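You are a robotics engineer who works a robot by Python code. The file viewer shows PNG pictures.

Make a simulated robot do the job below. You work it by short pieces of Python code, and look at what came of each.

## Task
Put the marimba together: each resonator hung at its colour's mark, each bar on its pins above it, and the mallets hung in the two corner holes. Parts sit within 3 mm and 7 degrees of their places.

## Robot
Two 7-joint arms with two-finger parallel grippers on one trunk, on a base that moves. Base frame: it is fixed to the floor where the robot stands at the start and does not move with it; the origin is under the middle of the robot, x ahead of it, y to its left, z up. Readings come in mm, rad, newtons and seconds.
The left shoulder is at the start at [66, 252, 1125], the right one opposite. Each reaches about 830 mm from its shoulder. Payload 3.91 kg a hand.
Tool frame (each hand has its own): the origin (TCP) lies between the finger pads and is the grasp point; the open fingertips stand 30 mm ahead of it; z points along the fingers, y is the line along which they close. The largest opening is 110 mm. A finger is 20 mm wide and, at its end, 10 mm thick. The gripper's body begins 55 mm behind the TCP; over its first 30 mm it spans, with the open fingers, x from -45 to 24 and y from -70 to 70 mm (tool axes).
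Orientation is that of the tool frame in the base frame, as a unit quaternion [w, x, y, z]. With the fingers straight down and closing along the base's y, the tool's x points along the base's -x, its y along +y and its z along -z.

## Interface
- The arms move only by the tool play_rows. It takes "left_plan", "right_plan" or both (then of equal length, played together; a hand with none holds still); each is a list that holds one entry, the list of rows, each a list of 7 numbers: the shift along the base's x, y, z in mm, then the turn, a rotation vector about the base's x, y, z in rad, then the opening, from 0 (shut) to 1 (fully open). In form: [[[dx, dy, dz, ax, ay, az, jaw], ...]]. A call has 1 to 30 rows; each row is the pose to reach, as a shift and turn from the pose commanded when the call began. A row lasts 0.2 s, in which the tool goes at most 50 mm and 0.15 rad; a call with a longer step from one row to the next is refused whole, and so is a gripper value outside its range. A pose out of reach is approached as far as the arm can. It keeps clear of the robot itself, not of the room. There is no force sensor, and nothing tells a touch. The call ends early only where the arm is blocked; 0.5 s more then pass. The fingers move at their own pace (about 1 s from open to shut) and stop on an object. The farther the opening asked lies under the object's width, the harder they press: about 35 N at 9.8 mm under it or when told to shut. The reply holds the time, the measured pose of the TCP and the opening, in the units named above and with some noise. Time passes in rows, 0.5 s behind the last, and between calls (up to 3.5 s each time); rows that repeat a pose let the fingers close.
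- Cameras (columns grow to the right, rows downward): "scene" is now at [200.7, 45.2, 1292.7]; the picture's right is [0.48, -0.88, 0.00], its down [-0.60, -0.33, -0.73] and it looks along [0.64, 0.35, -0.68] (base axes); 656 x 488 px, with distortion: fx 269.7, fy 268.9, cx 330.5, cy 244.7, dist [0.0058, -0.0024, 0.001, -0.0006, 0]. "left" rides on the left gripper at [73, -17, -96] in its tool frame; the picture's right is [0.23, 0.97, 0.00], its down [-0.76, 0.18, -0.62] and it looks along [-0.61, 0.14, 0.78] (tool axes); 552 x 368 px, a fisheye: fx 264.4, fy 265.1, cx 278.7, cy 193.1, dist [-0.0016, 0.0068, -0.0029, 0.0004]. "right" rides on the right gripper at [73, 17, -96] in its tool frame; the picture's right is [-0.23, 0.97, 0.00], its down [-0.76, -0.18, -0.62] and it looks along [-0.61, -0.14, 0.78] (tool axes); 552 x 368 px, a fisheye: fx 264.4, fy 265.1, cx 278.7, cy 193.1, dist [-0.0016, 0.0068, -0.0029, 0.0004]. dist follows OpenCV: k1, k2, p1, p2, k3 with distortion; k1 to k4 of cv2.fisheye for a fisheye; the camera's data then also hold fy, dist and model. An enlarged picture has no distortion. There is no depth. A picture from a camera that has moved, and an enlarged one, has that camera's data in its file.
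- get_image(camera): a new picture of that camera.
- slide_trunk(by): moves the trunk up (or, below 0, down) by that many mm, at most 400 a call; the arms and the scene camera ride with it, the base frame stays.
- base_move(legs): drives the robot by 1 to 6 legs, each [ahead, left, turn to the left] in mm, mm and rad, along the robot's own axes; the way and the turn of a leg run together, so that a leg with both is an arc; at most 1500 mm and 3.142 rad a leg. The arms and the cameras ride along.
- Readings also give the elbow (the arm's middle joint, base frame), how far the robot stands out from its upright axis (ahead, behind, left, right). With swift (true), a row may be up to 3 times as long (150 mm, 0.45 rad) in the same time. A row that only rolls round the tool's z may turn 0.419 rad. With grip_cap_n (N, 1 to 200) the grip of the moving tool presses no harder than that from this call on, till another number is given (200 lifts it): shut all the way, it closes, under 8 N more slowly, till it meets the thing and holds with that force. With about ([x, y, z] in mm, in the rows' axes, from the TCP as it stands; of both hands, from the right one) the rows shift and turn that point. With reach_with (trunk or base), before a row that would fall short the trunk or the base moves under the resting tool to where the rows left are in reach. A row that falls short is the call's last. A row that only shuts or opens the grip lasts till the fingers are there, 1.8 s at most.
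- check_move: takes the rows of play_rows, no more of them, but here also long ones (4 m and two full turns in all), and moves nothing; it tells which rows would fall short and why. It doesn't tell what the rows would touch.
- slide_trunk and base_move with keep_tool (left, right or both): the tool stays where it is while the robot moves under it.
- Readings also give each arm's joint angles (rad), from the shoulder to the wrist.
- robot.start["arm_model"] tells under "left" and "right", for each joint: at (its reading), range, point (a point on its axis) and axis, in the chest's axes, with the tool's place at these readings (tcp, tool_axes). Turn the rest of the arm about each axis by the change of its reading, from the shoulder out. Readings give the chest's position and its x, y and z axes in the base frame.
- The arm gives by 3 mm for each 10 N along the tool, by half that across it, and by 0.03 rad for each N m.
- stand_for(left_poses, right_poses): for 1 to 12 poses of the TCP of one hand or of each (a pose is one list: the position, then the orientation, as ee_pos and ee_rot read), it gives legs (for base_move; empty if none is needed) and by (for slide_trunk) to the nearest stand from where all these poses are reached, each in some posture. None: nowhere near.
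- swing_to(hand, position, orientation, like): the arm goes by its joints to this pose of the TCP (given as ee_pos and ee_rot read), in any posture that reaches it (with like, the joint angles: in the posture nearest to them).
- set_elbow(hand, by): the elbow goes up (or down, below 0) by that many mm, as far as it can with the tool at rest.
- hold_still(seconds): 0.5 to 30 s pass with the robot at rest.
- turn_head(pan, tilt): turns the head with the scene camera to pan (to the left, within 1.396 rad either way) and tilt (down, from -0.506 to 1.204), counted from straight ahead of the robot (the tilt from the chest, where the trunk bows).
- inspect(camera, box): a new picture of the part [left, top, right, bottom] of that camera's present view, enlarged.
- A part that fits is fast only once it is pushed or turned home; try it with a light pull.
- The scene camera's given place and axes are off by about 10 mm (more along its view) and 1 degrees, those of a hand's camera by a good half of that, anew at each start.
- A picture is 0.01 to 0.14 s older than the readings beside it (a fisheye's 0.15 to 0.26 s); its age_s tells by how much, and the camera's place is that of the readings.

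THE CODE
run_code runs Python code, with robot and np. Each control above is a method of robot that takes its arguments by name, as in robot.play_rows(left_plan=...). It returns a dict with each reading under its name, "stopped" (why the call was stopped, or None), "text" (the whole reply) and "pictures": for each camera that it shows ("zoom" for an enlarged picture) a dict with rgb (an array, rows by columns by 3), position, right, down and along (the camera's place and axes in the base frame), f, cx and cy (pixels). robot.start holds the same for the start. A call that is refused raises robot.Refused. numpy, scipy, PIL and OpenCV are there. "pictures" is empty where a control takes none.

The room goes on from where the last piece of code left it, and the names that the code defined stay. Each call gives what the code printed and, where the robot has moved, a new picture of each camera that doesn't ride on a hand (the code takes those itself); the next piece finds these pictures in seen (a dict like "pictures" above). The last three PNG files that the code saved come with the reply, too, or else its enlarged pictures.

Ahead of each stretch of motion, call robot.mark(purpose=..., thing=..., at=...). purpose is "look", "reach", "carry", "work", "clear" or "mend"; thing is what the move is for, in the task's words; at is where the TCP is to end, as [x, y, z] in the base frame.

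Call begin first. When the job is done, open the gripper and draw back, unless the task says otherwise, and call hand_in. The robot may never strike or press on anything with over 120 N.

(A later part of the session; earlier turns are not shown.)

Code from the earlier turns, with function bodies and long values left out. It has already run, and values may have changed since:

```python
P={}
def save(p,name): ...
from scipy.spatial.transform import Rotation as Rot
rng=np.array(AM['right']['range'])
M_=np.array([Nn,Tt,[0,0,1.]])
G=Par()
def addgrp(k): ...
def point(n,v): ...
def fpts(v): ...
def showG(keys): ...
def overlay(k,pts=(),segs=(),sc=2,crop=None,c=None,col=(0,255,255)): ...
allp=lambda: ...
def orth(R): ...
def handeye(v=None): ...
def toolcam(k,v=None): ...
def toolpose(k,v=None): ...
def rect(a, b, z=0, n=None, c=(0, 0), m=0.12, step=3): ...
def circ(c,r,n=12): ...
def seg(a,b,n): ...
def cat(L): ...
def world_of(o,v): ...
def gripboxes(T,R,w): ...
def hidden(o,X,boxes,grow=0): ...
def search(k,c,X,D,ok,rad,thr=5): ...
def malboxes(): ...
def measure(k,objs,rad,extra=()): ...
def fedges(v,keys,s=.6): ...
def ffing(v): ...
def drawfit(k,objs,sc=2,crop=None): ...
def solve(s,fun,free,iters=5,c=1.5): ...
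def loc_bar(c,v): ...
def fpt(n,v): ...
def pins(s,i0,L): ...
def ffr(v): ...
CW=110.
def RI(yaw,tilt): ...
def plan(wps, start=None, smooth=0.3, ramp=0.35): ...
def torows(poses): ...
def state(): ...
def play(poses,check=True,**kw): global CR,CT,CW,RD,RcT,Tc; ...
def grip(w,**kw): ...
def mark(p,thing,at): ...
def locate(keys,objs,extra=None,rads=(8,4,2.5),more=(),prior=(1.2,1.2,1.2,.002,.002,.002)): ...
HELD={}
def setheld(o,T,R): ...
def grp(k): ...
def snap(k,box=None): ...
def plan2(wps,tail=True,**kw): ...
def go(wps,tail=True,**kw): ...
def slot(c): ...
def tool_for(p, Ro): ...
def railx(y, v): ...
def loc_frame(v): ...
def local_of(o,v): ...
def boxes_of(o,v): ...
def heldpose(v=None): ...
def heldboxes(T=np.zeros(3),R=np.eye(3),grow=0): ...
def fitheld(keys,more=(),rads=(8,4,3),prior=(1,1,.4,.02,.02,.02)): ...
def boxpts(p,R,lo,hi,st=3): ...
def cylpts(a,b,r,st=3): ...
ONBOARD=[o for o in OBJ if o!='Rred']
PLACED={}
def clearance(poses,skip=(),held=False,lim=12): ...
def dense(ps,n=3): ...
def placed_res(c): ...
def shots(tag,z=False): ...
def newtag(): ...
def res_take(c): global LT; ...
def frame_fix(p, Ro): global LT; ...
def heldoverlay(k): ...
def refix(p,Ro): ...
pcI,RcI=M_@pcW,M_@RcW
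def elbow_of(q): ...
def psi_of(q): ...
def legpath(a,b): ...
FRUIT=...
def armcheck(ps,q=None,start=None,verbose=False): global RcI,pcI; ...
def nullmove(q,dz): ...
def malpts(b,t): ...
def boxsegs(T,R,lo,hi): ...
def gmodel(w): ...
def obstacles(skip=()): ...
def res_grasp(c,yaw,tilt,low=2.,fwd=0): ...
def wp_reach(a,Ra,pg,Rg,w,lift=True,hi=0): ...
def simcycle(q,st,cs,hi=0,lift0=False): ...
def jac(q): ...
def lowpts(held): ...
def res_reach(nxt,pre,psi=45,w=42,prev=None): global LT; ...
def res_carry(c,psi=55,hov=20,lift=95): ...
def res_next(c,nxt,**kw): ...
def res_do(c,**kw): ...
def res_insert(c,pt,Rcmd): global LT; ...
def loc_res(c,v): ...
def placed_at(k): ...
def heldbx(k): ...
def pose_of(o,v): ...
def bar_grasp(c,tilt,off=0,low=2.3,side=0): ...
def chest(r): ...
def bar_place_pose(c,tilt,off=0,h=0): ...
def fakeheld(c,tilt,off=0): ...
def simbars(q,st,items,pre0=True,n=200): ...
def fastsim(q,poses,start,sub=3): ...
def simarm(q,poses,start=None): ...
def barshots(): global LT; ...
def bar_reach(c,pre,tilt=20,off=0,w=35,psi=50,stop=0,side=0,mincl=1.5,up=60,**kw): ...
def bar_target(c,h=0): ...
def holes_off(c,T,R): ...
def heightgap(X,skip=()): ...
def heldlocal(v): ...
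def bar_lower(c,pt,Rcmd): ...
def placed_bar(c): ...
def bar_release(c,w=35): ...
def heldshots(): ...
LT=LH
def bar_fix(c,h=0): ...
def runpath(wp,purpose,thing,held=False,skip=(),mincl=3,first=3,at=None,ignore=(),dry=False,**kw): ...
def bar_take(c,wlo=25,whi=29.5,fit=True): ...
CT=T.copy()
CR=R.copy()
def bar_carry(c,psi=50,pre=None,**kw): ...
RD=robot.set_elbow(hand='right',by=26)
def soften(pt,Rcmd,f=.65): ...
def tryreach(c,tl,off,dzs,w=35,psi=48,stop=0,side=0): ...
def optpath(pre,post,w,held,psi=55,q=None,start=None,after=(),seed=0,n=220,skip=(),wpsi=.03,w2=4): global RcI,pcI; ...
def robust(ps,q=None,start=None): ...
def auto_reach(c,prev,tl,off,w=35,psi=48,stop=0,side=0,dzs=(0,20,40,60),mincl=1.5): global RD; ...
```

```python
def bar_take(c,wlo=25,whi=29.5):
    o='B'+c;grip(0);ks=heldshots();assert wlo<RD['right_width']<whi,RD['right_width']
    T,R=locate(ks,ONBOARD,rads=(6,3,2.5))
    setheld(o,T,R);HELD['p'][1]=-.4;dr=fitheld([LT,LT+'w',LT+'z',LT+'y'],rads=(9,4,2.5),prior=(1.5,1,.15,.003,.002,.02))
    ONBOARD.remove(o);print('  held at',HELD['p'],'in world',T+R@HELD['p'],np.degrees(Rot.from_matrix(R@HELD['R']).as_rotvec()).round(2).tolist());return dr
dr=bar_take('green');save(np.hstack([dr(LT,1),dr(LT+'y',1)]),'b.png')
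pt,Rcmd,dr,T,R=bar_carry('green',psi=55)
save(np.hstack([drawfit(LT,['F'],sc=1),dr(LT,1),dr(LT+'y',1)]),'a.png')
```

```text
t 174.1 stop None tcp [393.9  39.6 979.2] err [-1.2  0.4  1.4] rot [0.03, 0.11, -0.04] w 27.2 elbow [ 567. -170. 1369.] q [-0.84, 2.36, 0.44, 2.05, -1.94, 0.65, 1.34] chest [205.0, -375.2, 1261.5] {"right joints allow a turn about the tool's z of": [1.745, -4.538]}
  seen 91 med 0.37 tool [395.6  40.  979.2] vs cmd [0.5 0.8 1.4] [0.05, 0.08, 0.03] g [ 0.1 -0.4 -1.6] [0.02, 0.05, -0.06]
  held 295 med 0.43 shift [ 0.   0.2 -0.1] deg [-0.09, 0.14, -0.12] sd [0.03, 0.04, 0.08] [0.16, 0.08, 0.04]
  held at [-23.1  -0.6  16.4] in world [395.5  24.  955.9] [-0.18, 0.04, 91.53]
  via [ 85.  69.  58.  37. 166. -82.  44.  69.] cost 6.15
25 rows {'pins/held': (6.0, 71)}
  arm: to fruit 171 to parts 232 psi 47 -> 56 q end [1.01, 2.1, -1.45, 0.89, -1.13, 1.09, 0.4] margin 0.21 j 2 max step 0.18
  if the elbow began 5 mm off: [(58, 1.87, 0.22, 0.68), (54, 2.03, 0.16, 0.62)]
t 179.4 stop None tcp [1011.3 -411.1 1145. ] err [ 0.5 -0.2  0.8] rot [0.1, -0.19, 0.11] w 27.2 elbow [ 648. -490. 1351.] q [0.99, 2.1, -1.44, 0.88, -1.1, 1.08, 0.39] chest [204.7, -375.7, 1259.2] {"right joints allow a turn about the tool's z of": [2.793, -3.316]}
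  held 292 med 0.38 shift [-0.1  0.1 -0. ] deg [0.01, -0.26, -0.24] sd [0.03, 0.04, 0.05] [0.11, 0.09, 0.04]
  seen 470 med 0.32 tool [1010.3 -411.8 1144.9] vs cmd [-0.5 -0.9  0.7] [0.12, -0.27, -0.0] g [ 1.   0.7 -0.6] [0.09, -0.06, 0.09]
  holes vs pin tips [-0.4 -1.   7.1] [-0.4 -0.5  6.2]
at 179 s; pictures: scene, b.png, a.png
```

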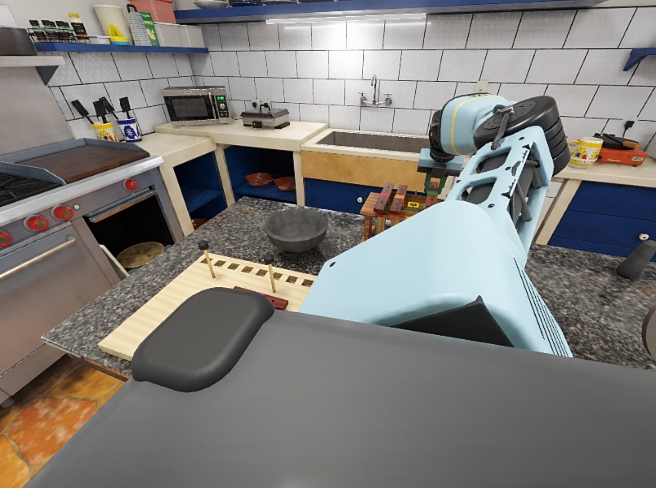

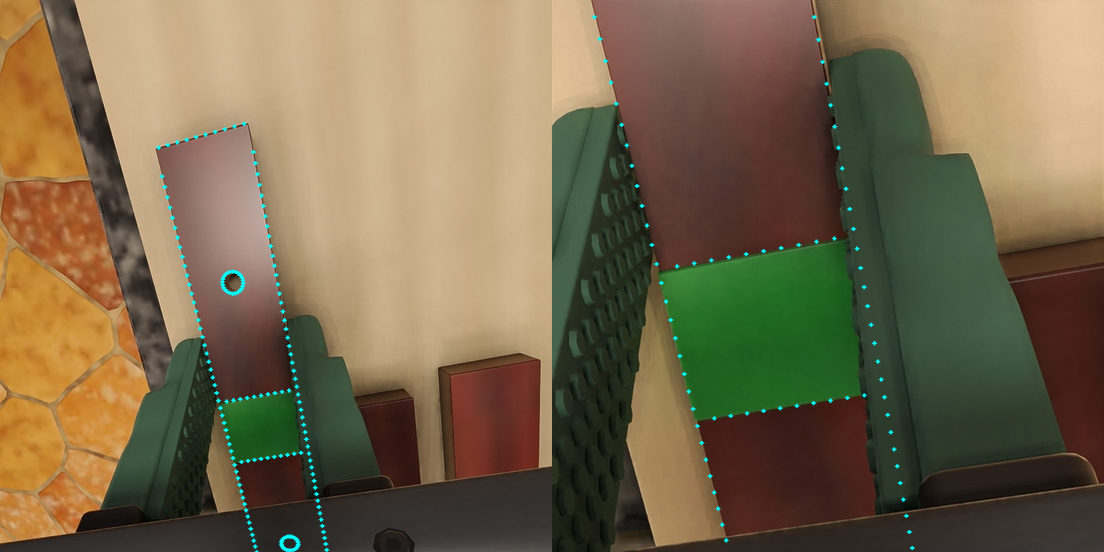

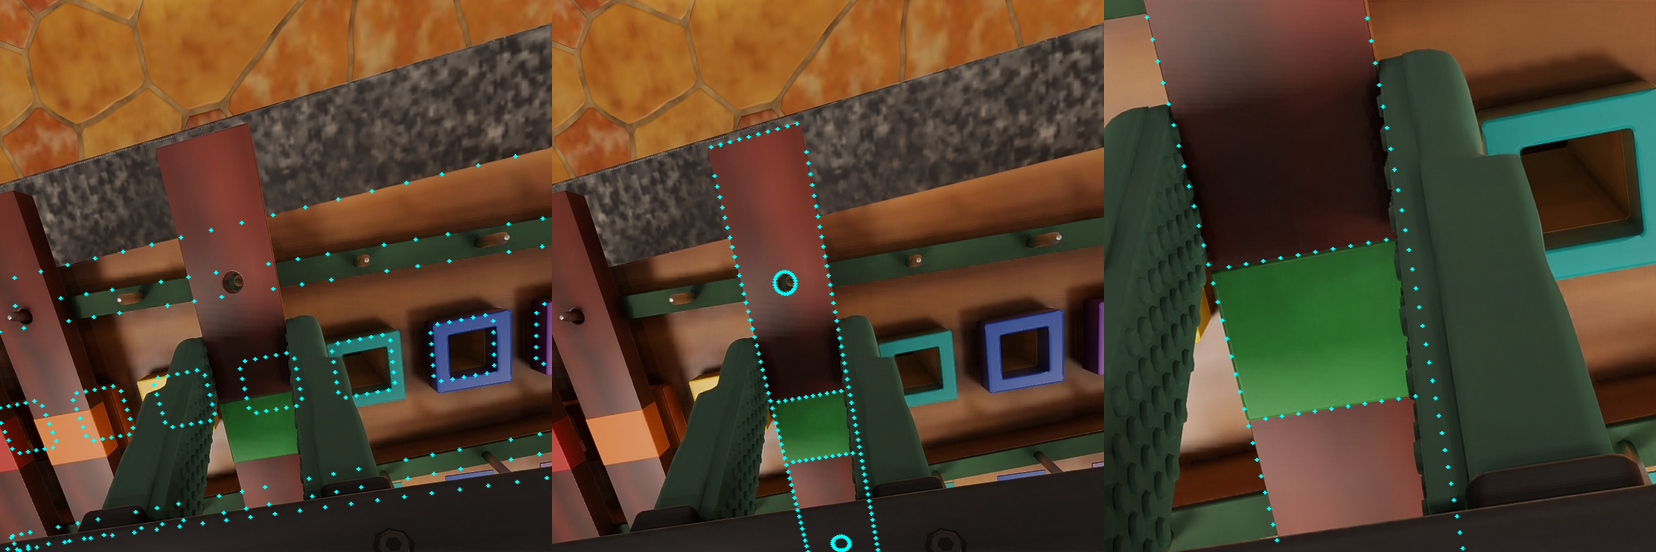

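```python
d,dr=bar_lower('green',*soften(pt,Rcmd,.8));save(np.hstack([P[LT]['rgb'],dr(LT+'y',1)]),'a.png')
snap('rf1',[290,120,350,180]);snap('rf2',[205,130,265,190])
c=toolcam('rf1');h=RD['right_width']/2
segs=[([x,h+y,z0],[x,h+y,z1]) for x in[10] for y,z0,z1 in[(0,0,30),(10,0,30),(12,0,30)]]+[([10,h,z],[10,h+12,z]) for z in[30,25,20]]
save(overlay('rf1',segs=segs,c=c),'b.png')
for a,b in[('yellow','blue'),('purple','teal')]:
    for t in[-100,-60,-20]:
        f=lambda c:G.v['B'+c][0]+(t-G.v['B'+c][1])/np.tan(G.v['B'+c][2]);print(a,b,t,round(f(a)-f(b)-28,2),end='; ')
```

```text
t 181.1 stop None tcp [1011.8 -409.  1116.9] err [ 0.3  1.1 -0.4] rot [0.05, -0.14, -0.12] w 27.2 elbow [ 654. -490. 1343.] q [1.02, 2.07, -1.51, 0.89, -1.09, 1.04, 0.39] chest [204.7, -375.7, 1259.2] {"right joints allow a turn about the tool's z of": [2.793, -3.316]}
  held 289 med 0.36 shift [-0.  0. -0.] deg [0.0, -0.0, 0.01] sd [0.03, 0.04, 0.05] [0.11, 0.09, 0.04]
  seen 403 med 0.34 tool [1011.2 -409.8 1117.8] vs cmd [-0.2  0.4  0.4] [-0.01, -0.27, -0.2] g [-0.3  0.7 -0.3] [0.14, 0.0, 0.08]
  holes vs pin tips [  0.2   0.9 -20.3] [  0.2   1.3 -20.5]
  bar rel place [0.2 1.1 0.6]
yellow blue -100 12.21; yellow blue -60 12.14; yellow blue -20 12.08; purple teal -100 10.75; purple teal -60 10.55; purple teal -20 10.34;
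at 181 s; pictures: scene, a.png, b.png
```

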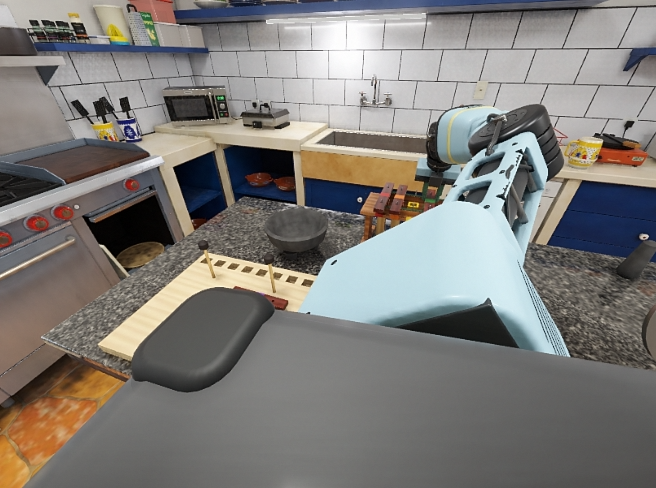

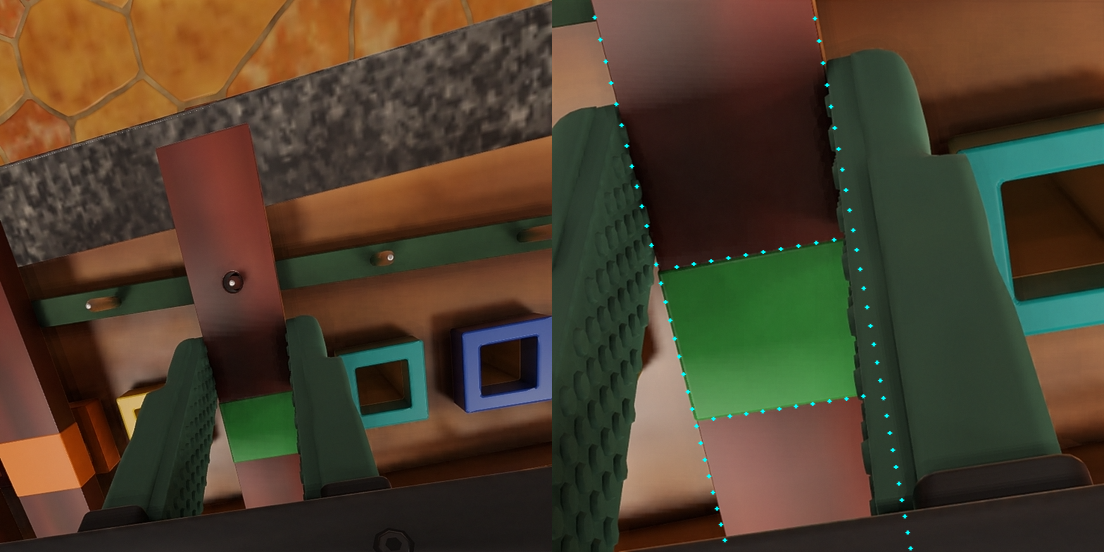

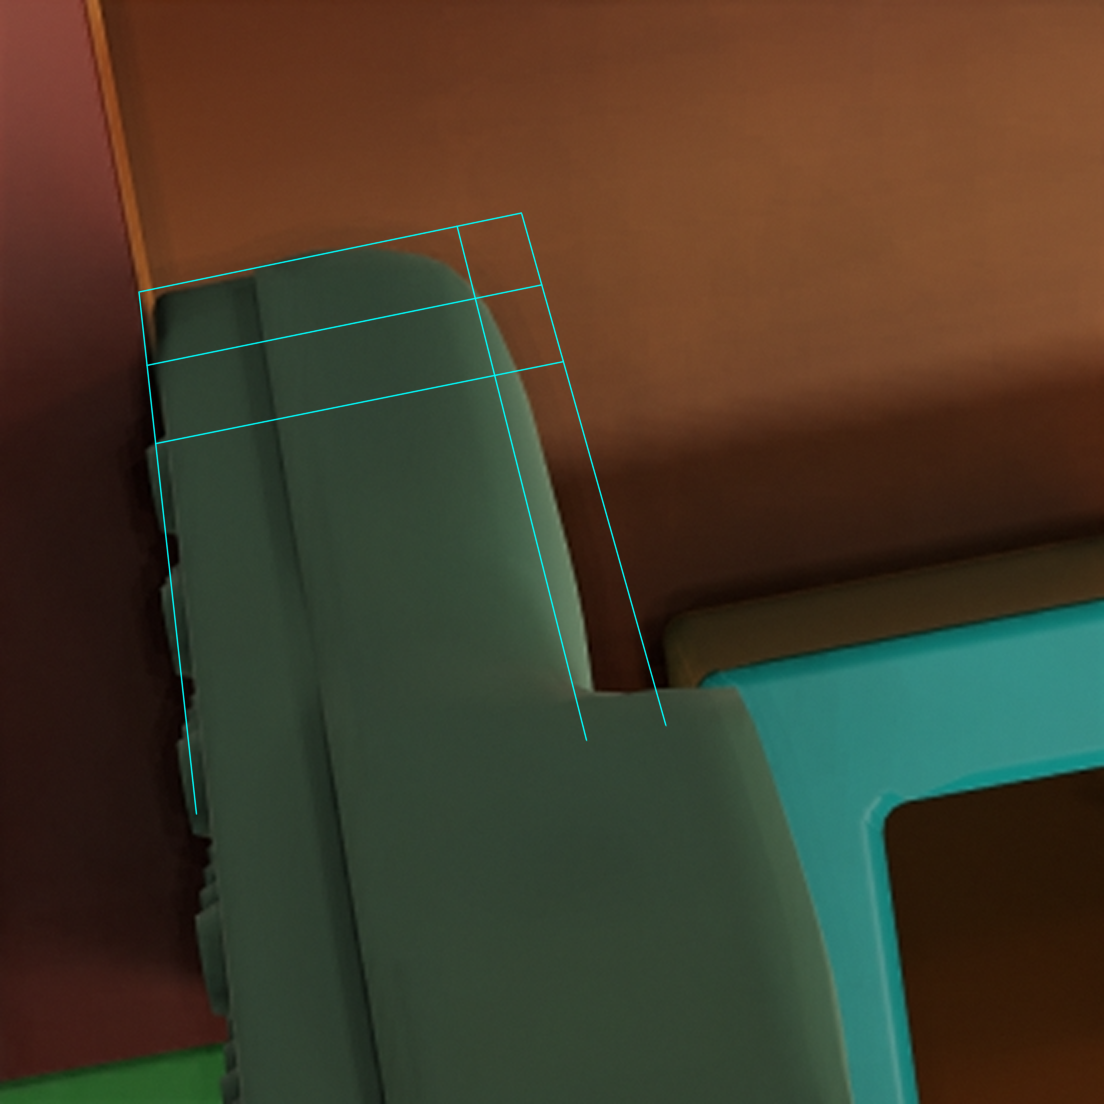

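```python
T,R,pg,Rg=auto_reach('blue','green',17,0,stop=13,side=2.6)
def gapcheck(c,nb,T,R,w):
    # place of the far finger's faces against the bar's far side and its neighbour's near side
    p,Ro=pose_of('B'+c,G.v);p2,Ro2=pose_of('B'+nb,G.v);tip=T+R@[-5,w/2,30];out=T+R@[-5,w/2+11,22]
    return round(-(Ro.T@(tip-p))[1]-14,2),round((Ro2.T@(out-p2))[1]-14,2)
print(gapcheck('blue','yellow',T,R,RD['right_width']))
snap(LT+'g',[270,90,370,190]);save(np.hstack([drawfit(LT,ONBOARD,sc=1),drawfit(LT+'g',ONBOARD,sc=1)]),'a.png')
```

```text
arm: to fruit 167 to parts 461 psi 53 -> 53 q end [1.02, 2.07, -1.52, 0.89, -1.09, 1.04, 0.39] margin 0.49 j 2 max step 0
raise 0 psi 55
  via [ 41.  12.  48. -84. -64. 110.  58.  -2.] cost 6.11
  arm: to fruit 170 to parts 226 psi 55 -> 53 q end [-0.55, 2.1, 0.18, 2.36, -2.06, 0.77, 1.31] margin 0.13 j 4 max step 0.22
  if the elbow began 5 mm off: [(57, 1.94, 0.22, 0.83), (48, 2.16, 0.22, 0.69)]
t 181.7 stop None tcp [1011.8 -409.1 1116.8] err [ 0.4  1.  -0.5] rot [0.16, -0.16, -0.1] w 35.0 elbow [ 654. -490. 1343.] q [1.02, 2.07, -1.51, 0.88, -1.09, 1.04, 0.39] chest [204.6, -375.8, 1259.2] {"right joints allow a turn about the tool's z of": [2.793, -3.316]}
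23 rows {'Byellow/tip': (2.9, 65), 'Bgreen/tip': (5.2, 0), 'Byellow/tip2': (6.7, 65)}
  arm: to fruit 168 to parts 226 psi 54 -> 53 q end [-0.55, 2.1, 0.18, 2.36, -2.06, 0.77, 1.31] margin 0.13 j 4 max step 0.23
  if the elbow began 5 mm off: [(57, 1.94, 0.24, 0.83), (48, 2.08, 0.23, 0.68)]
t 186.8 stop None tcp [433.5 -63.5 993.5] err [ 0.  -0.5  2.7] rot [0.14, 0.15, 0.21] w 35.0 elbow [ 634. -263. 1364.] q [-0.52, 2.06, 0.18, 2.37, -2.05, 0.8, 1.27] chest [203.7, -373.0, 1256.5] {"right joints allow a turn about the tool's z of": [1.92, -4.887]}
  seen 287 med 0.36 tool [434.  -63.1 991.3] vs cmd [ 0.5 -0.1  0.4] [0.13, 0.31, 0.19] g [ 0.8  0.1 -0.4] [-0.04, -0.16, -0.05]
  tool vs grasp [ 0.5 -0.1 13.4]
(np.float64(1.26), np.float64(-0.17))
at 187 s; pictures: scene, a.png
```

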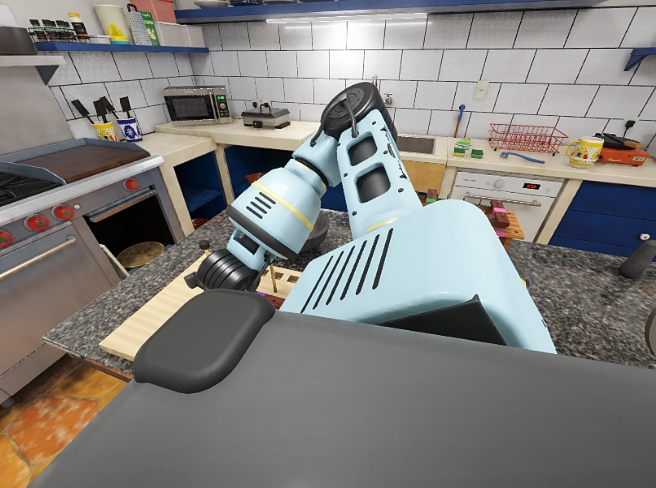

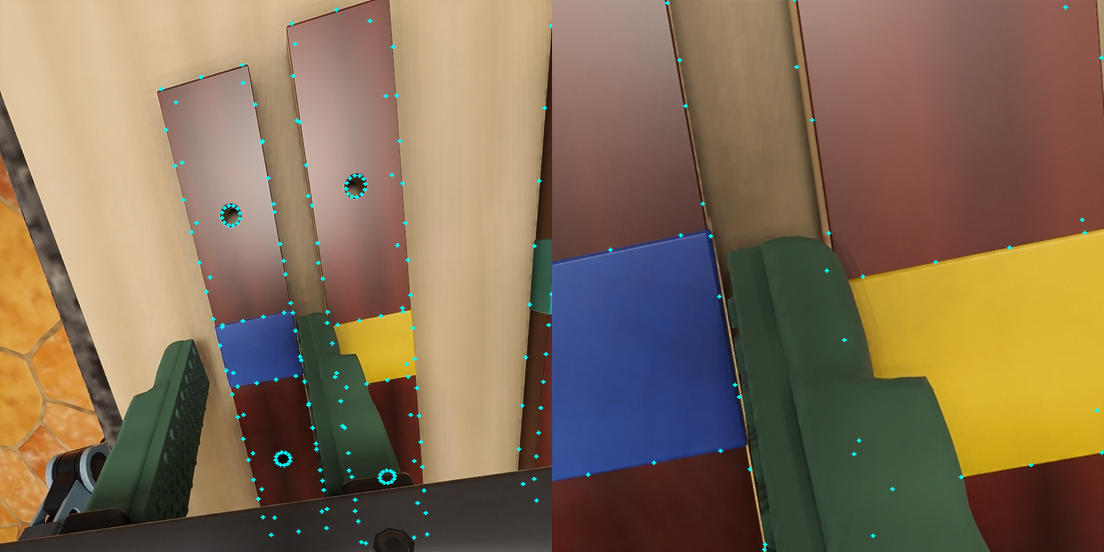

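```python
print(RD['head pan, tilt'])
mark('reach','blue bar',pg)
go([(CT+[-.25,0,-13],None,None,22)])
T,R=locate(barshots(),ONBOARD);print(T-pg,gapcheck('blue','yellow',T,R,RD['right_width']))
snap(LT+'g',[270,90,370,190]);save(np.hstack([drawfit(LT,ONBOARD,sc=1),drawfit(LT+'g',ONBOARD,sc=1)]),'a.png')
```

```text
[-1.25, 0.618]
t 188.1 stop None tcp [433.4 -63.  977.5] err [ 0.2  0.1 -0.3] rot [0.14, 0.15, 0.21] w 35.0 elbow [ 633. -258. 1354.] q [-0.59, 2.06, 0.21, 2.35, -2.1, 0.79, 1.31] chest [204.0, -373.2, 1256.5] {"right joints allow a turn about the tool's z of": [1.92, -4.887]}
  seen 228 med 0.33 tool [433.7 -63.3 979.6] vs cmd [ 0.5 -0.2  1.8] [0.16, 0.28, 0.22] g [ 0.6  0.7 -1.6] [-0.01, -0.12, -0.06]
[ 0.2 -0.2  1.8] (np.float64(0.97), np.float64(0.11))
at 188 s; pictures: scene, a.png
```

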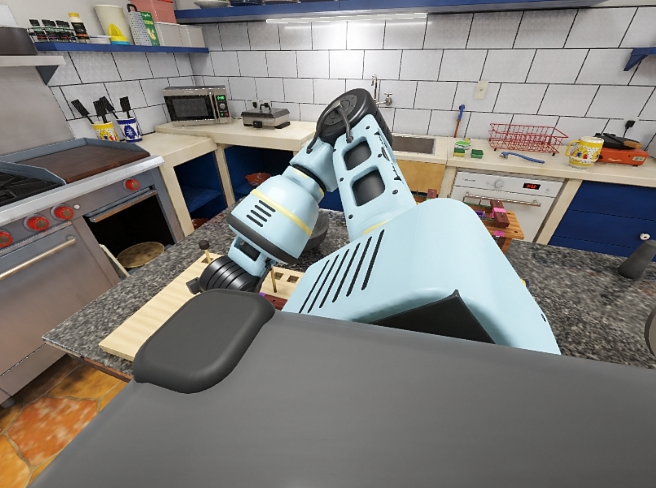

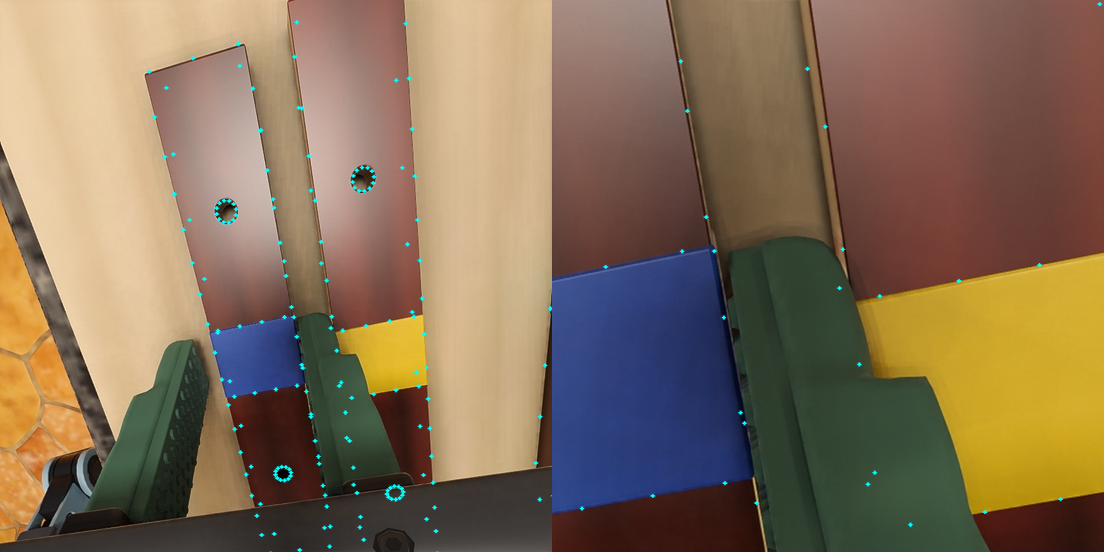

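```python
G.v['Bblue'][0]-=2.5
dr=bar_take('blue');save(np.hstack([dr(LT,1),dr(LT+'y',1)]),'b.png')
pt,Rcmd,dr,T,R=bar_carry('blue',psi=55)
save(np.hstack([drawfit(LT,['F'],sc=1),dr(LT,1),dr(LT+'y',1)]),'a.png')
```

```text
t 188.7 stop None tcp [433.5 -62.9 977.5] err [ 0.2  0.2 -0.3] rot [0.14, 0.15, 0.21] w 27.2 elbow [ 633. -258. 1354.] q [-0.59, 2.06, 0.21, 2.35, -2.1, 0.79, 1.31] chest [204.0, -373.2, 1256.6] {"right joints allow a turn about the tool's z of": [1.92, -4.887]}
  seen 218 med 0.46 tool [433.9 -63.2 978.3] vs cmd [ 0.6 -0.1  0.4] [0.17, 0.24, 0.22] g [ 0.8  0.2 -0.4] [0.01, -0.08, -0.05]
  held 402 med 0.49 shift [-0.   0.  -0.4] deg [-0.32, 0.17, 0.19] sd [0.03, 0.02, 0.07] [0.16, 0.07, 0.03]
  held at [ 0.6 -0.4 23.9] in world [433.1 -55.5 955.6] [-0.39, -0.12, 91.61]
  via [-35. 156.  47.   1.  75.  78.  68.  54.] cost 6.77
25 rows {'pins/held': (6.0, 71)}
  arm: to fruit 163 to parts 220 psi 55 -> 59 q end [1.18, 2.25, -1.58, 0.92, -1.1, 1.14, 0.24] margin 0.12 j 4 max step 0.2
  if the elbow began 5 mm off: [(60, 1.96, 0.21, 0.82), (58, 2.06, 0.19, 0.77)]
t 194.0 stop None tcp [ 988.4 -502.1 1143.7] err [1.7 0.7 0.2] rot [0.41, 0.02, 0.04] w 27.2 elbow [ 628. -549. 1351.] q [1.17, 2.24, -1.58, 0.92, -1.09, 1.14, 0.24] chest [204.3, -375.4, 1259.5] {"right joints allow a turn about the tool's z of": [2.967, -3.316]}
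  held 395 med 0.29 shift [-0.  -0.1 -0. ] deg [-0.02, -0.1, -0.06] sd [0.02, 0.02, 0.04] [0.11, 0.09, 0.03]
  seen 676 med 0.47 tool [ 987.1 -503.5 1143.6] vs cmd [ 0.4 -0.7  0.1] [0.45, -0.06, -0.08] g [ 0.8 -0.3 -0.3] [0.08, -0.09, 0.09]
  holes vs pin tips [ 0.4 -0.7  6.2] [ 0.4 -0.4  5.9]
at 194 s; pictures: scene, b.png, a.png
```

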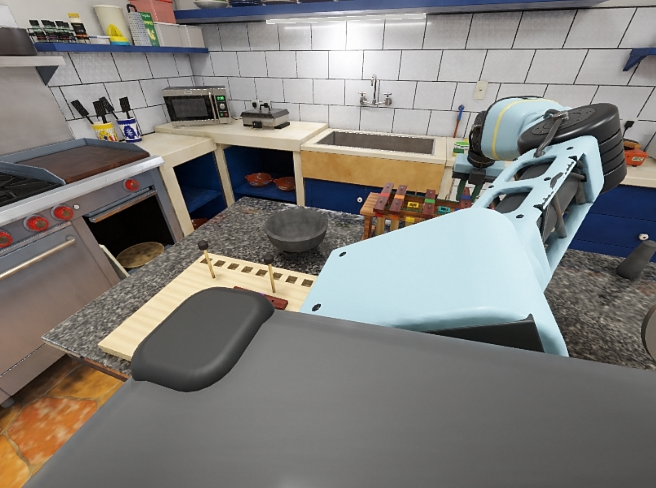

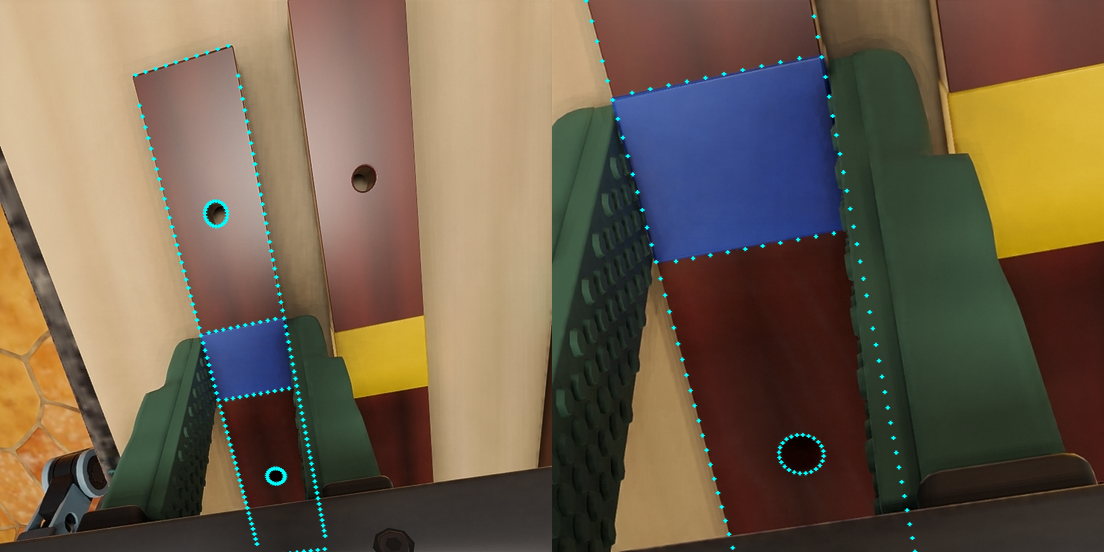

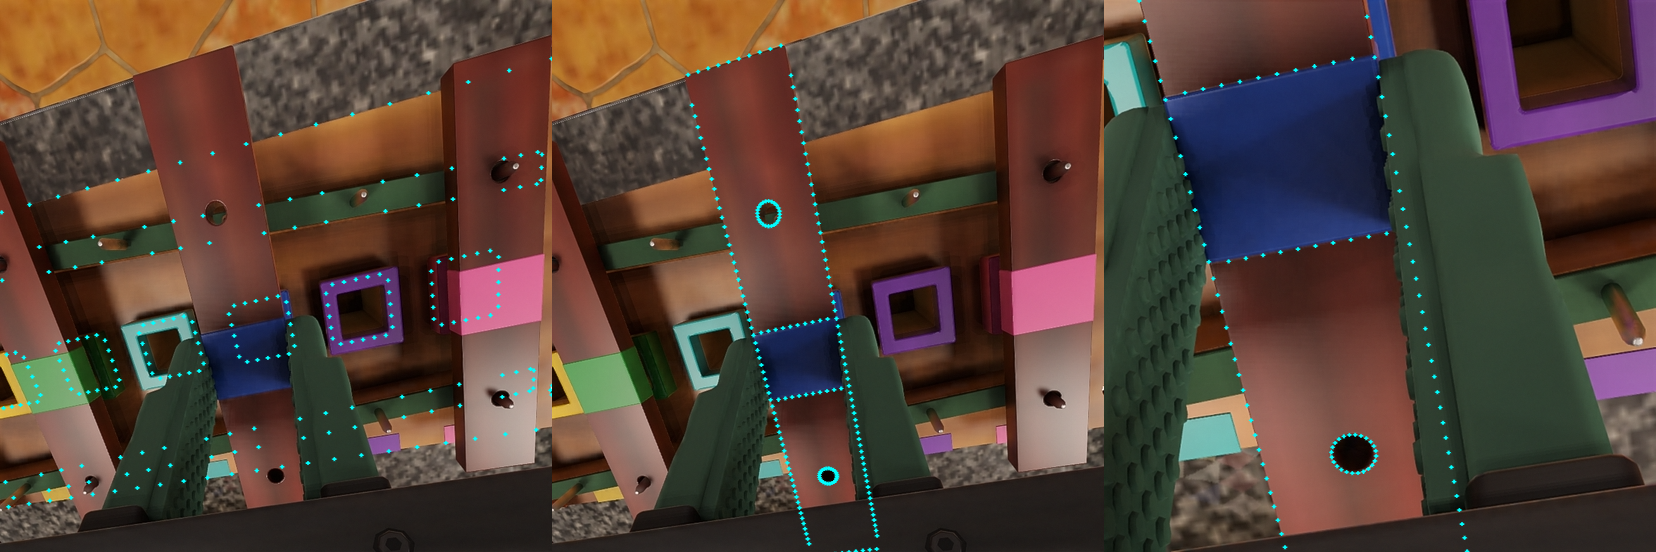

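```python
def barboxes(): return [(p,R,np.array(lo)-1.2,np.array(hi)+1.2) for o in PLACED if o[0]=='B' for p,R,lo,hi in boxes_of(o,G.v)]
def bar_fix(c,h=0,new=True):
    ks=heldshots() if new else [LT,LT+'w'];dr=fitheld([LT,LT+'w',LT+'z',LT+'y'],rads=(5,3,2),prior=(.5,.3,.05,.002,.01,.005))
    T,R=locate(ks,['F']+[o for o in PLACED if o[0]=='R'],extra=heldboxes(CT,CR,1.5)+barboxes());print('  holes vs pin tips',*holes_off(c,T,R))
    pt,Rt_=tool_for(*bar_target(c,h));return pt+(CT-T)*[1,1,0],Rt_@R.T@CR,dr,T,R
pt,Rcmd,dr,T,R=bar_fix('blue',.2,False)
d,dr=bar_lower('blue',*soften(pt,Rcmd));im=np.hstack([P[LT]['rgb'],dr(LT+'y',1)]);save(im,'a.png')
assert np.abs(d[:2]).max()<1.5 and d[2]<2
auto_reach('yellow','blue',17,0)
save(np.hstack([im,drawfit(LT,ONBOARD,sc=1)]),'a.png')
```

```text
held 395 med 0.29 shift [-0.  0. -0.] deg [-0.01, -0.01, -0.0] sd [0.02, 0.02, 0.04] [0.11, 0.09, 0.03]
  seen 341 med 0.33 tool [ 987.2 -503.7 1144.1] vs cmd [ 0.5 -0.8  0.5] [0.5, -0.0, -0.12] g [ 0.9 -0.4 -0.8] [0.02, -0.14, 0.11]
  holes vs pin tips [ 0.5 -0.8  6.6] [ 0.5 -0.5  6.5]
t 195.5 stop None tcp [ 987.3 -501.9 1116.7] err [ 0.9  0.3 -0.1] rot [0.16, -0.09, -0.28] w 27.2 elbow [ 629. -548. 1342.] q [1.2, 2.23, -1.65, 0.94, -1.1, 1.08, 0.26] chest [204.2, -375.5, 1259.5] {"right joints allow a turn about the tool's z of": [3.491, -3.316]}
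  held 384 med 0.38 shift [-0.  0. -0.] deg [0.02, -0.19, -0.07] sd [0.02, 0.02, 0.04] [0.11, 0.09, 0.03]
  seen 314 med 0.41 tool [ 986.3 -503.1 1118.7] vs cmd [-0.2 -0.9  1.9] [0.27, -0.07, -0.24] g [ 0.9  0.6 -1.9] [-0.05, -0.08, -0.07]
  holes vs pin tips [ -0.4  -0.6 -18.6] [ -0.4  -0.2 -19.1]
  bar rel place [-0.5 -0.4  2.1]
Traceback (most recent call last):
  File "code101", line 9, in <module>
    assert np.abs(d[:2]).max()<1.5 and d[2]<2
           ^^^^^^^^^^^^^^^^^^^^^^^^^^^^^^^^^^
AssertionError
at 196 s; pictures: scene, a.png
```

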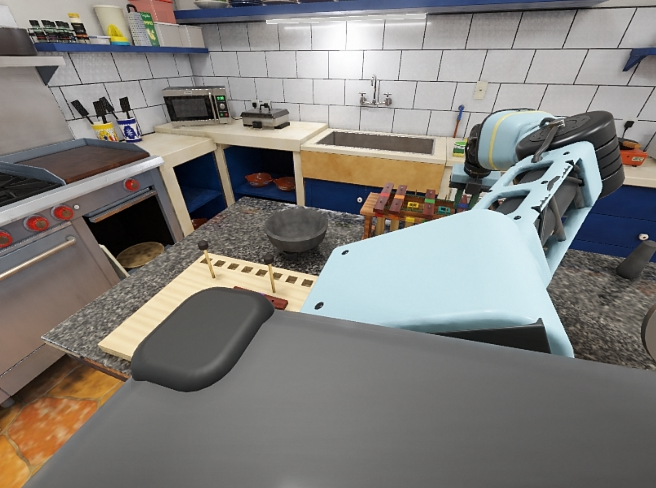

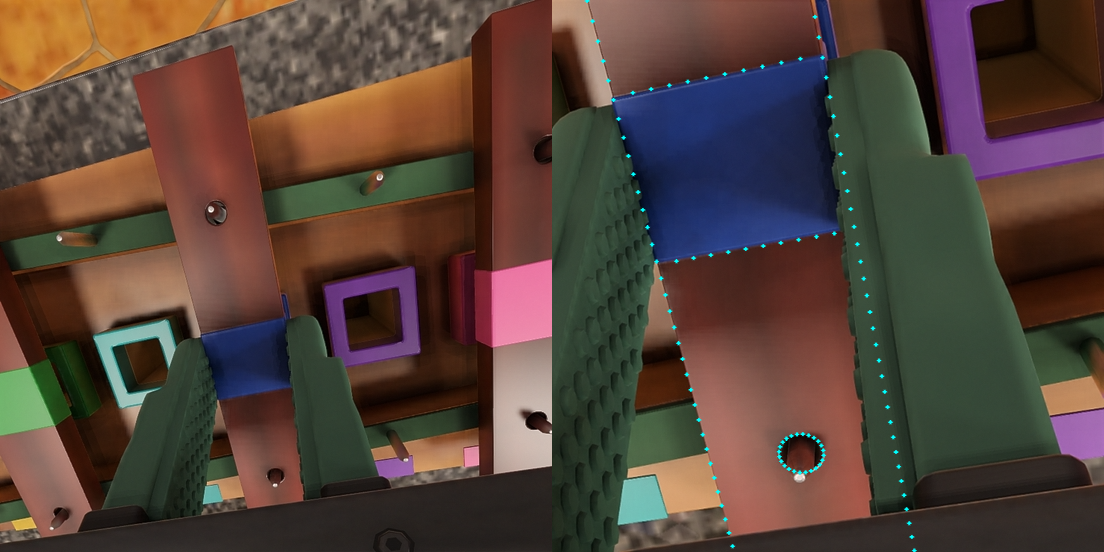

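```python
import inspect as _i
print(state())
print(CT,CW); print(HELD.keys(), HELD.get('o')); print(ONBOARD, PLACED)
```

```text
t 195.5 stop None tcp [ 987.3 -501.9 1116.7] err [ 0.9  0.3 -0.1] rot [0.16, -0.09, -0.28] w 27.2 elbow [ 629. -548. 1342.] q [1.2, 2.23, -1.65, 0.94, -1.1, 1.08, 0.26] chest [204.2, -375.5, 1259.5] {"right joints allow a turn about the tool's z of": [3.491, -3.316]}
None
[ 986.5 -502.2 1116.8] 0.0
dict_keys(['o', 'p', 'R']) Bblue
['Byellow', 'Bteal', 'Bpurple'] {'Rred': 1, 'Rorange': 1, 'Ryellow': 1, 'Rgreen': 1, 'Rteal': 1, 'Rblue': 1, 'Rpurple': 1, 'Rpink': 1, 'Bred': 1, 'Borange': 1, 'Bpink': 1, 'Bgreen': 1}
at 196 s; pictures: none, as the robot has not moved
```

```python
T,R,pg,Rg=auto_reach('yellow','blue',17,0)
save(drawfit(LT,ONBOARD),'a.png') if False else None
im=drawfit(LT,ONBOARD)
print(type(im))
```

```text
arm: to fruit 169 to parts 473 psi 57 -> 57 q end [1.2, 2.23, -1.65, 0.95, -1.1, 1.08, 0.26] margin 0.33 j 2 max step 0
raise 0 psi 58
  via [ -20.  128.   80.  -37. -106.  126.   68.   -6.] cost 6.31
  arm: to fruit 138 to parts 186 psi 58 -> 56 q end [-0.41, 1.96, -0.01, 2.31, -2.05, 0.75, 1.11] margin 0.12 j 2 max step 0.19
  if the elbow began 5 mm off: [(62, 1.87, 0.19, 0.84), (50, 2.05, 0.19, 0.65)]
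t 196.5 stop None tcp [ 986.7 -501.7 1115.8] err [ 0.3  0.5 -1. ] rot [0.16, -0.09, -0.28] w 34.8 elbow [ 630. -549. 1339.] q [1.2, 2.23, -1.66, 0.95, -1.1, 1.08, 0.26] chest [204.2, -375.5, 1259.5] {"right joints allow a turn about the tool's z of": [3.491, -3.316]}
26 rows {'Bblue/tip': (4.7, 0), 'Bblue/tip2': (7.9, 0)}
  arm: to fruit 138 to parts 186 psi 57 -> 56 q end [-0.41, 1.97, -0.01, 2.31, -2.05, 0.75, 1.11] margin 0.12 j 2 max step 0.19
  if the elbow began 5 mm off: [(62, 1.87, 0.19, 0.84), (50, 2.05, 0.19, 0.65)]
t 202.1 stop None tcp [476.8 -70.  978.9] err [ 0.4 -0.2  1.1] rot [0.06, 0.25, 0.04] w 34.8 elbow [ 669. -322. 1301.] q [-0.38, 1.77, 0.08, 2.32, -2.03, 0.94, 0.99] chest [204.4, -372.5, 1256.0] {"right joints allow a turn about the tool's z of": [2.094, -5.061]}
  seen 297 med 0.32 tool [476.2 -68.9 980.2] vs cmd [-0.2  1.   2.4] [0.07, 0.27, 0.01] g [-0.5  0.1 -2.5] [0.01, -0.04, 0.02]
  tool vs grasp [-0.2  1.   2.4]
<class 'numpy.ndarray'>
at 202 s; pictures: scene, 456_zoom.png, 457_zoom.png
```

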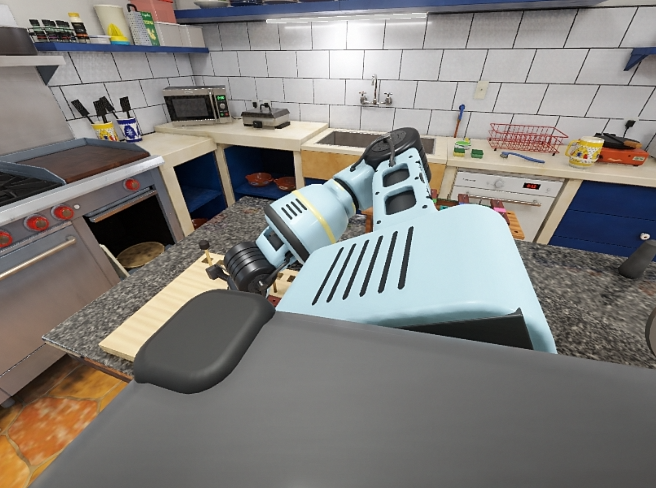

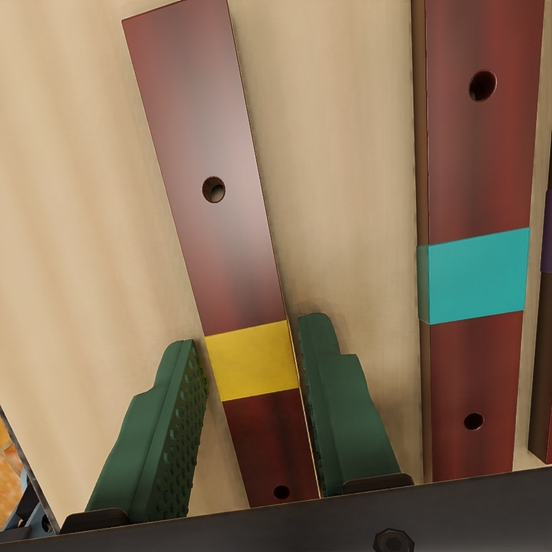

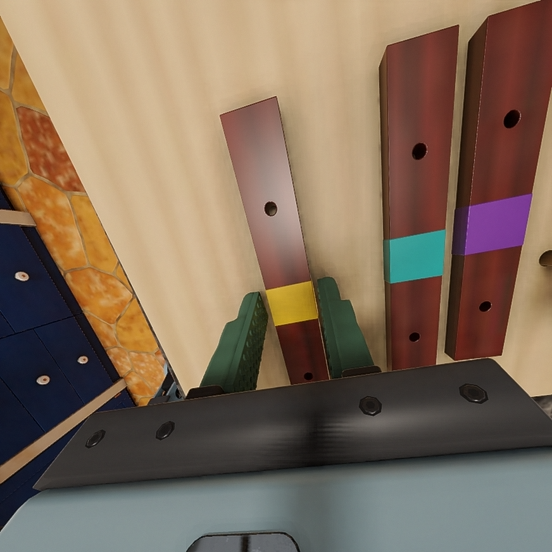

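```python
dr=bar_take('yellow'); print(psi_of(np.array(RD['right_joint angles'])))
```

```text
t 202.7 stop None tcp [476.6 -69.8 979.1] err [0.2 0.1 1.3] rot [0.06, 0.25, 0.04] w 27.0 elbow [ 669. -322. 1301.] q [-0.38, 1.77, 0.08, 2.32, -2.03, 0.94, 0.98] chest [204.2, -372.4, 1256.1] {"right joints allow a turn about the tool's z of": [2.094, -5.061]}
  seen 273 med 0.35 tool [476.6 -69.6 978.4] vs cmd [0.2 0.3 0.5] [0.02, 0.22, 0.01] g [ 0.  -0.1 -0.6] [-0.03, 0.02, 0.04]
  held 332 med 0.41 shift [-0.1  0.1 -0.5] deg [-0.25, 0.1, 0.04] sd [0.02, 0.03, 0.09] [0.16, 0.08, 0.03]
  held at [ 0.2 -0.5 23.9] in world [475.8 -62.4 955.5] [-0.27, -0.12, 91.55]
68.51548352680653
at 203 s; pictures: scene, 461_zoom.png, 462_zoom.png, 463_zoom.png
```

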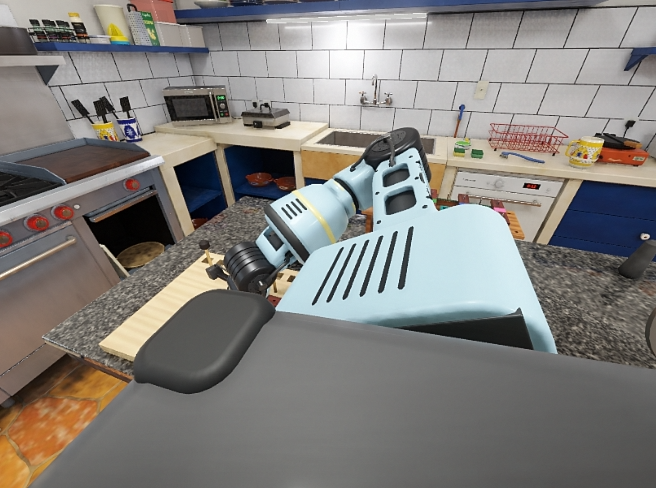

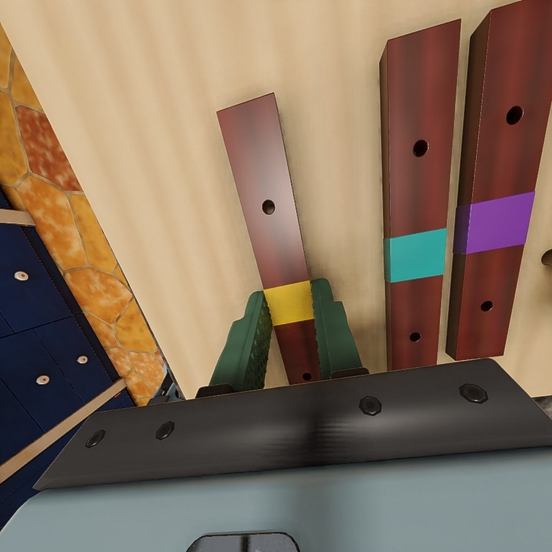

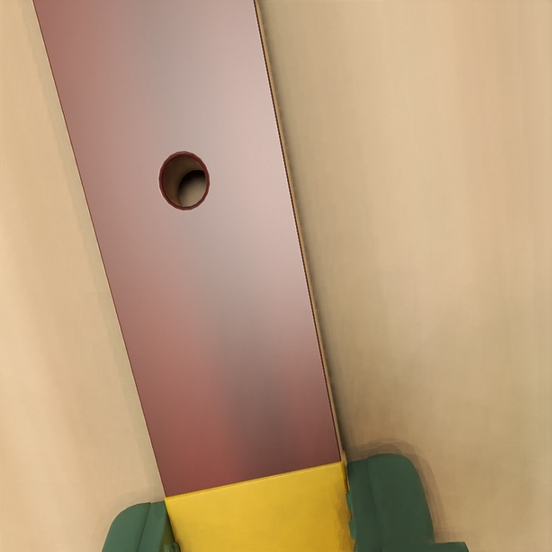

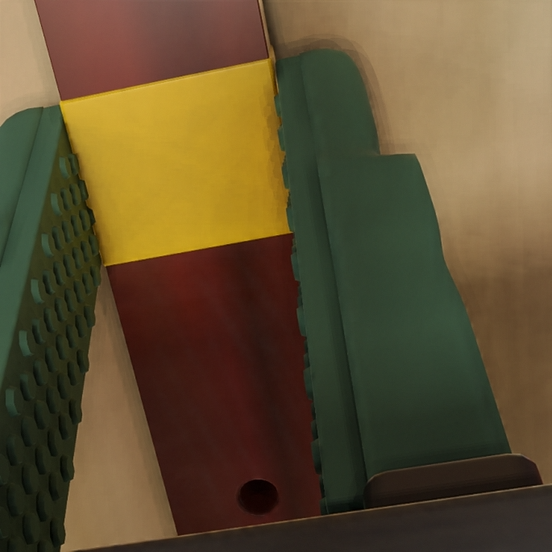

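```python
c='yellow';ph,Rh=tool_for(*bar_target(c,27));a=CT.copy()
pre=[(a+[0,0,22],None,None,80),(a+[0,0,60],None,None,200)]
post=[(ph+[-5,3,30],Rh,None,235),(ph+[0,0,14],Rh,None,90),(ph,Rh,None,55)]
wp=optpath(pre,post,None,True,psi=55,after=[(ph-[0,0,27],None,None,100)])
ps=runpath(wp,'carry','yellow bar',held=True,dry=True)
Q=armcheck(ps)[0]
for p_,q_ in zip(ps,Q): print(p_[0].round(),q_.round(2),round(psi_of(q_)))
```

```text
via [-51.  71.  48. -20. -88. 153.  18. -45.] cost 8.68
21 rows {'pins/held': (6.0, 59)}
  arm: to fruit 118 to parts 189 psi 69 -> 48 q end [0.82, 2.12, -1.36, 0.99, -1.0, 1.08, 0.48] margin 0.15 j 4 max step 0.25
  if the elbow began 5 mm off: [(49, 1.71, 0.29, 0.91), (48, 1.79, 0.24, 0.88)]
  arm: to fruit 118 to parts 189 psi 69 -> 48 q end [0.82, 2.12, -1.36, 0.99, -1.0, 1.08, 0.48] margin 0.15 j 4 max step 0.25
[476. -70. 983.] [-0.3  1.8  0.1  2.3 -2.   0.9  1. ] 69
[ 476.  -70. 1000.] [-0.2  1.8  0.   2.3 -2.   1.   0.9] 71
[ 481.  -71. 1032.] [ 0.   1.8 -0.1  2.4 -1.9  1.   0.9] 71
[ 509.  -77. 1063.] [ 0.3  1.9 -0.4  2.4 -1.7  0.9  0.9] 65
[ 544.  -85. 1092.] [ 0.4  2.1 -0.5  2.3 -1.6  0.9  0.8] 61
[ 580.  -93. 1120.] [ 0.5  2.1 -0.6  2.2 -1.4  0.9  0.7] 59
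[ 622. -100. 1135.] [ 0.6  2.2 -0.7  2.2 -1.3  0.9  0.6] 59
[ 668. -105. 1140.] [ 0.6  2.2 -0.7  2.  -1.3  0.9  0.6] 58
[ 713. -112. 1145.] [ 0.6  2.2 -0.8  1.9 -1.2  0.9  0.5] 58
[ 750. -135. 1149.] [ 0.7  2.2 -0.9  1.9 -1.2  0.9  0.5] 57
[ 784. -168. 1153.] [ 0.7  2.3 -1.   1.8 -1.2  0.9  0.5] 55
[ 817. -200. 1156.] [ 0.7  2.3 -1.   1.7 -1.1  0.9  0.5] 54
[ 850. -232. 1160.] [ 0.8  2.3 -1.1  1.6 -1.1  1.   0.5] 52
[ 883. -265. 1163.] [ 0.8  2.3 -1.2  1.5 -1.1  1.   0.5] 51
[ 916. -297. 1167.] [ 0.8  2.3 -1.2  1.4 -1.1  1.   0.5] 51
[ 949. -329. 1170.] [ 0.8  2.2 -1.3  1.2 -1.   1.1  0.5] 50
[ 978. -356. 1170.] [ 0.8  2.2 -1.3  1.  -1.   1.1  0.5] 49
[ 987. -364. 1158.] [ 0.8  2.1 -1.3  1.  -1.   1.1  0.5] 49
[ 988. -365. 1147.] [ 0.8  2.1 -1.4  1.  -1.   1.1  0.5] 49
[ 988. -365. 1144.] [ 0.8  2.1 -1.4  1.  -1.   1.1  0.5] 48
[ 988. -365. 1144.] [ 0.8  2.1 -1.4  1.  -1.   1.1  0.5] 48
at 203 s; pictures: none, as the robot has not moved
```

```python
st=(pre[-1][0],CR,0.)
q1=fastsim(RD['right_joint angles'],plan([(st[0],None,None,100)]),(CT,CR))[0][-1]
res={}
for dz in(25,40):
    q=nullmove(q1,dz);print('raise',dz,'psi',round(psi_of(q1)),round(psi_of(q)),q.round(2))
    wp=optpath([],post,None,True,psi=52,q=q,start=st,after=[(ph-[0,0,27],None,None,100)]);ps=plan2(wp,start=st);Q,dm,dl,mg=armcheck(ps,q,st);rb=robust(ps,q,st);res[dz]=wp;print(len(ps))
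```

```text
raise 25 psi 72 67 [-0.   1.9 -0.1  2.4 -1.8  0.9  0.9]
  via [-24.  76.  71.   1. -36. 114.  32. -26.] cost 4.94
  arm: to fruit 167 to parts 224 psi 66 -> 50 q end [0.84, 2.12, -1.36, 0.99, -1.02, 1.09, 0.49] margin 0.15 j 4 max step 0.19
  if the elbow began 5 mm off: [(50, 1.89, 0.19, 0.91), (49, 1.92, 0.19, 0.89)]
19
raise 40 psi 72 63 [-0.   1.9 -0.1  2.4 -1.8  0.9  0.9]
  via [-26.  73.  71. -10. -44. 119.  45. -30.] cost 4.93
  arm: to fruit 170 to parts 224 psi 62 -> 48 q end [0.81, 2.12, -1.36, 0.99, -0.99, 1.07, 0.48] margin 0.15 j 4 max step 0.2
  if the elbow began 5 mm off: [(48, 1.94, 0.2, 0.86), (47, 1.98, 0.19, 0.84)]
19
at 203 s; pictures: none, as the robot has not moved
```

```python
mark('carry','yellow bar',tool_for(*bar_target('yellow'))[0])
go(pre,tail=False);RD=robot.set_elbow(hand='right',by=25);state()
wp=res[25]
ps=runpath(wp,'carry','yellow bar',held=True,dry=True)
Q=armcheck(ps)[0];rb=robust(ps)
if all(x[1]>1.8 and x[2]<.25 for x in rb):
    runpath(wp,'carry','yellow bar',held=True,mincl=1.5,at=tool_for(*bar_target('yellow'))[0])
    pt,Rcmd,dr,T,R=bar_fix('yellow',.2)
    print(pt-CT)
```

```text
t 204.7 stop None tcp [ 477.4  -69.1 1038.2] err [1.  0.8 0.4] rot [0.06, 0.25, 0.04] w 27.0 elbow [ 670. -344. 1318.] q [-0.04, 1.78, -0.06, 2.35, -1.84, 1.05, 0.88] chest [203.9, -375.9, 1259.3] {"right joints allow a turn about the tool's z of": [2.269, -4.363]}
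t 205.6 stop None tcp [ 477.6  -69.  1038.6] err [1.2 0.8 0.8] rot [0.06, 0.25, 0.04] w 27.0 elbow [ 670. -341. 1333.] q [-0.06, 1.84, -0.08, 2.35, -1.83, 0.99, 0.9] chest [204.1, -376.0, 1259.6] {}
19 rows {'pins/held': (6.0, 53)}
  arm: to fruit 166 to parts 224 psi 68 -> 50 q end [0.83, 2.1, -1.35, 0.99, -1.03, 1.09, 0.5] margin 0.17 j 4 max step 0.2
  if the elbow began 5 mm off: [(50, 1.85, 0.2, 0.93), (50, 1.88, 0.2, 0.91)]
  arm: to fruit 166 to parts 224 psi 68 -> 50 q end [0.83, 2.1, -1.35, 0.99, -1.03, 1.09, 0.5] margin 0.17 j 4 max step 0.2
  if the elbow began 5 mm off: [(50, 1.85, 0.2, 0.93), (50, 1.88, 0.2, 0.91)]
19 rows {'pins/held': (6.0, 53)}
  arm: to fruit 166 to parts 224 psi 68 -> 50 q end [0.83, 2.1, -1.35, 0.99, -1.03, 1.09, 0.5] margin 0.17 j 4 max step 0.2
  if the elbow began 5 mm off: [(50, 1.85, 0.2, 0.93), (50, 1.88, 0.2, 0.91)]
t 209.7 stop None tcp [ 987.7 -364.4 1145.5] err [-0.1  0.5  1.8] rot [0.37, -0.19, 0.19] w 27.0 elbow [ 647. -471. 1375.] q [0.81, 2.11, -1.36, 0.99, -1.0, 1.07, 0.48] chest [203.9, -376.2, 1259.6] {"right joints allow a turn about the tool's z of": [3.142, -3.491]}
  held 320 med 0.24 shift [-0.  -0.2 -0. ] deg [-0.01, -0.08, -0.1] sd [0.02, 0.03, 0.05] [0.11, 0.09, 0.03]
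  seen 193 med 0.18 tool [ 988.3 -365.1 1143.9] vs cmd [ 0.5 -0.3  0.2] [0.3, -0.18, 0.18] g [ 0.  -0.4 -0.4] [0.01, 0.06, 0.03]
  holes vs pin tips [ 0.6 -0.2  6.4] [ 0.6 -0.3  5.9]
[ -0.4   0.4 -26.8]
at 210 s; pictures: scene, 471_zoom.png, 472_zoom.png, 473_zoom.png
```

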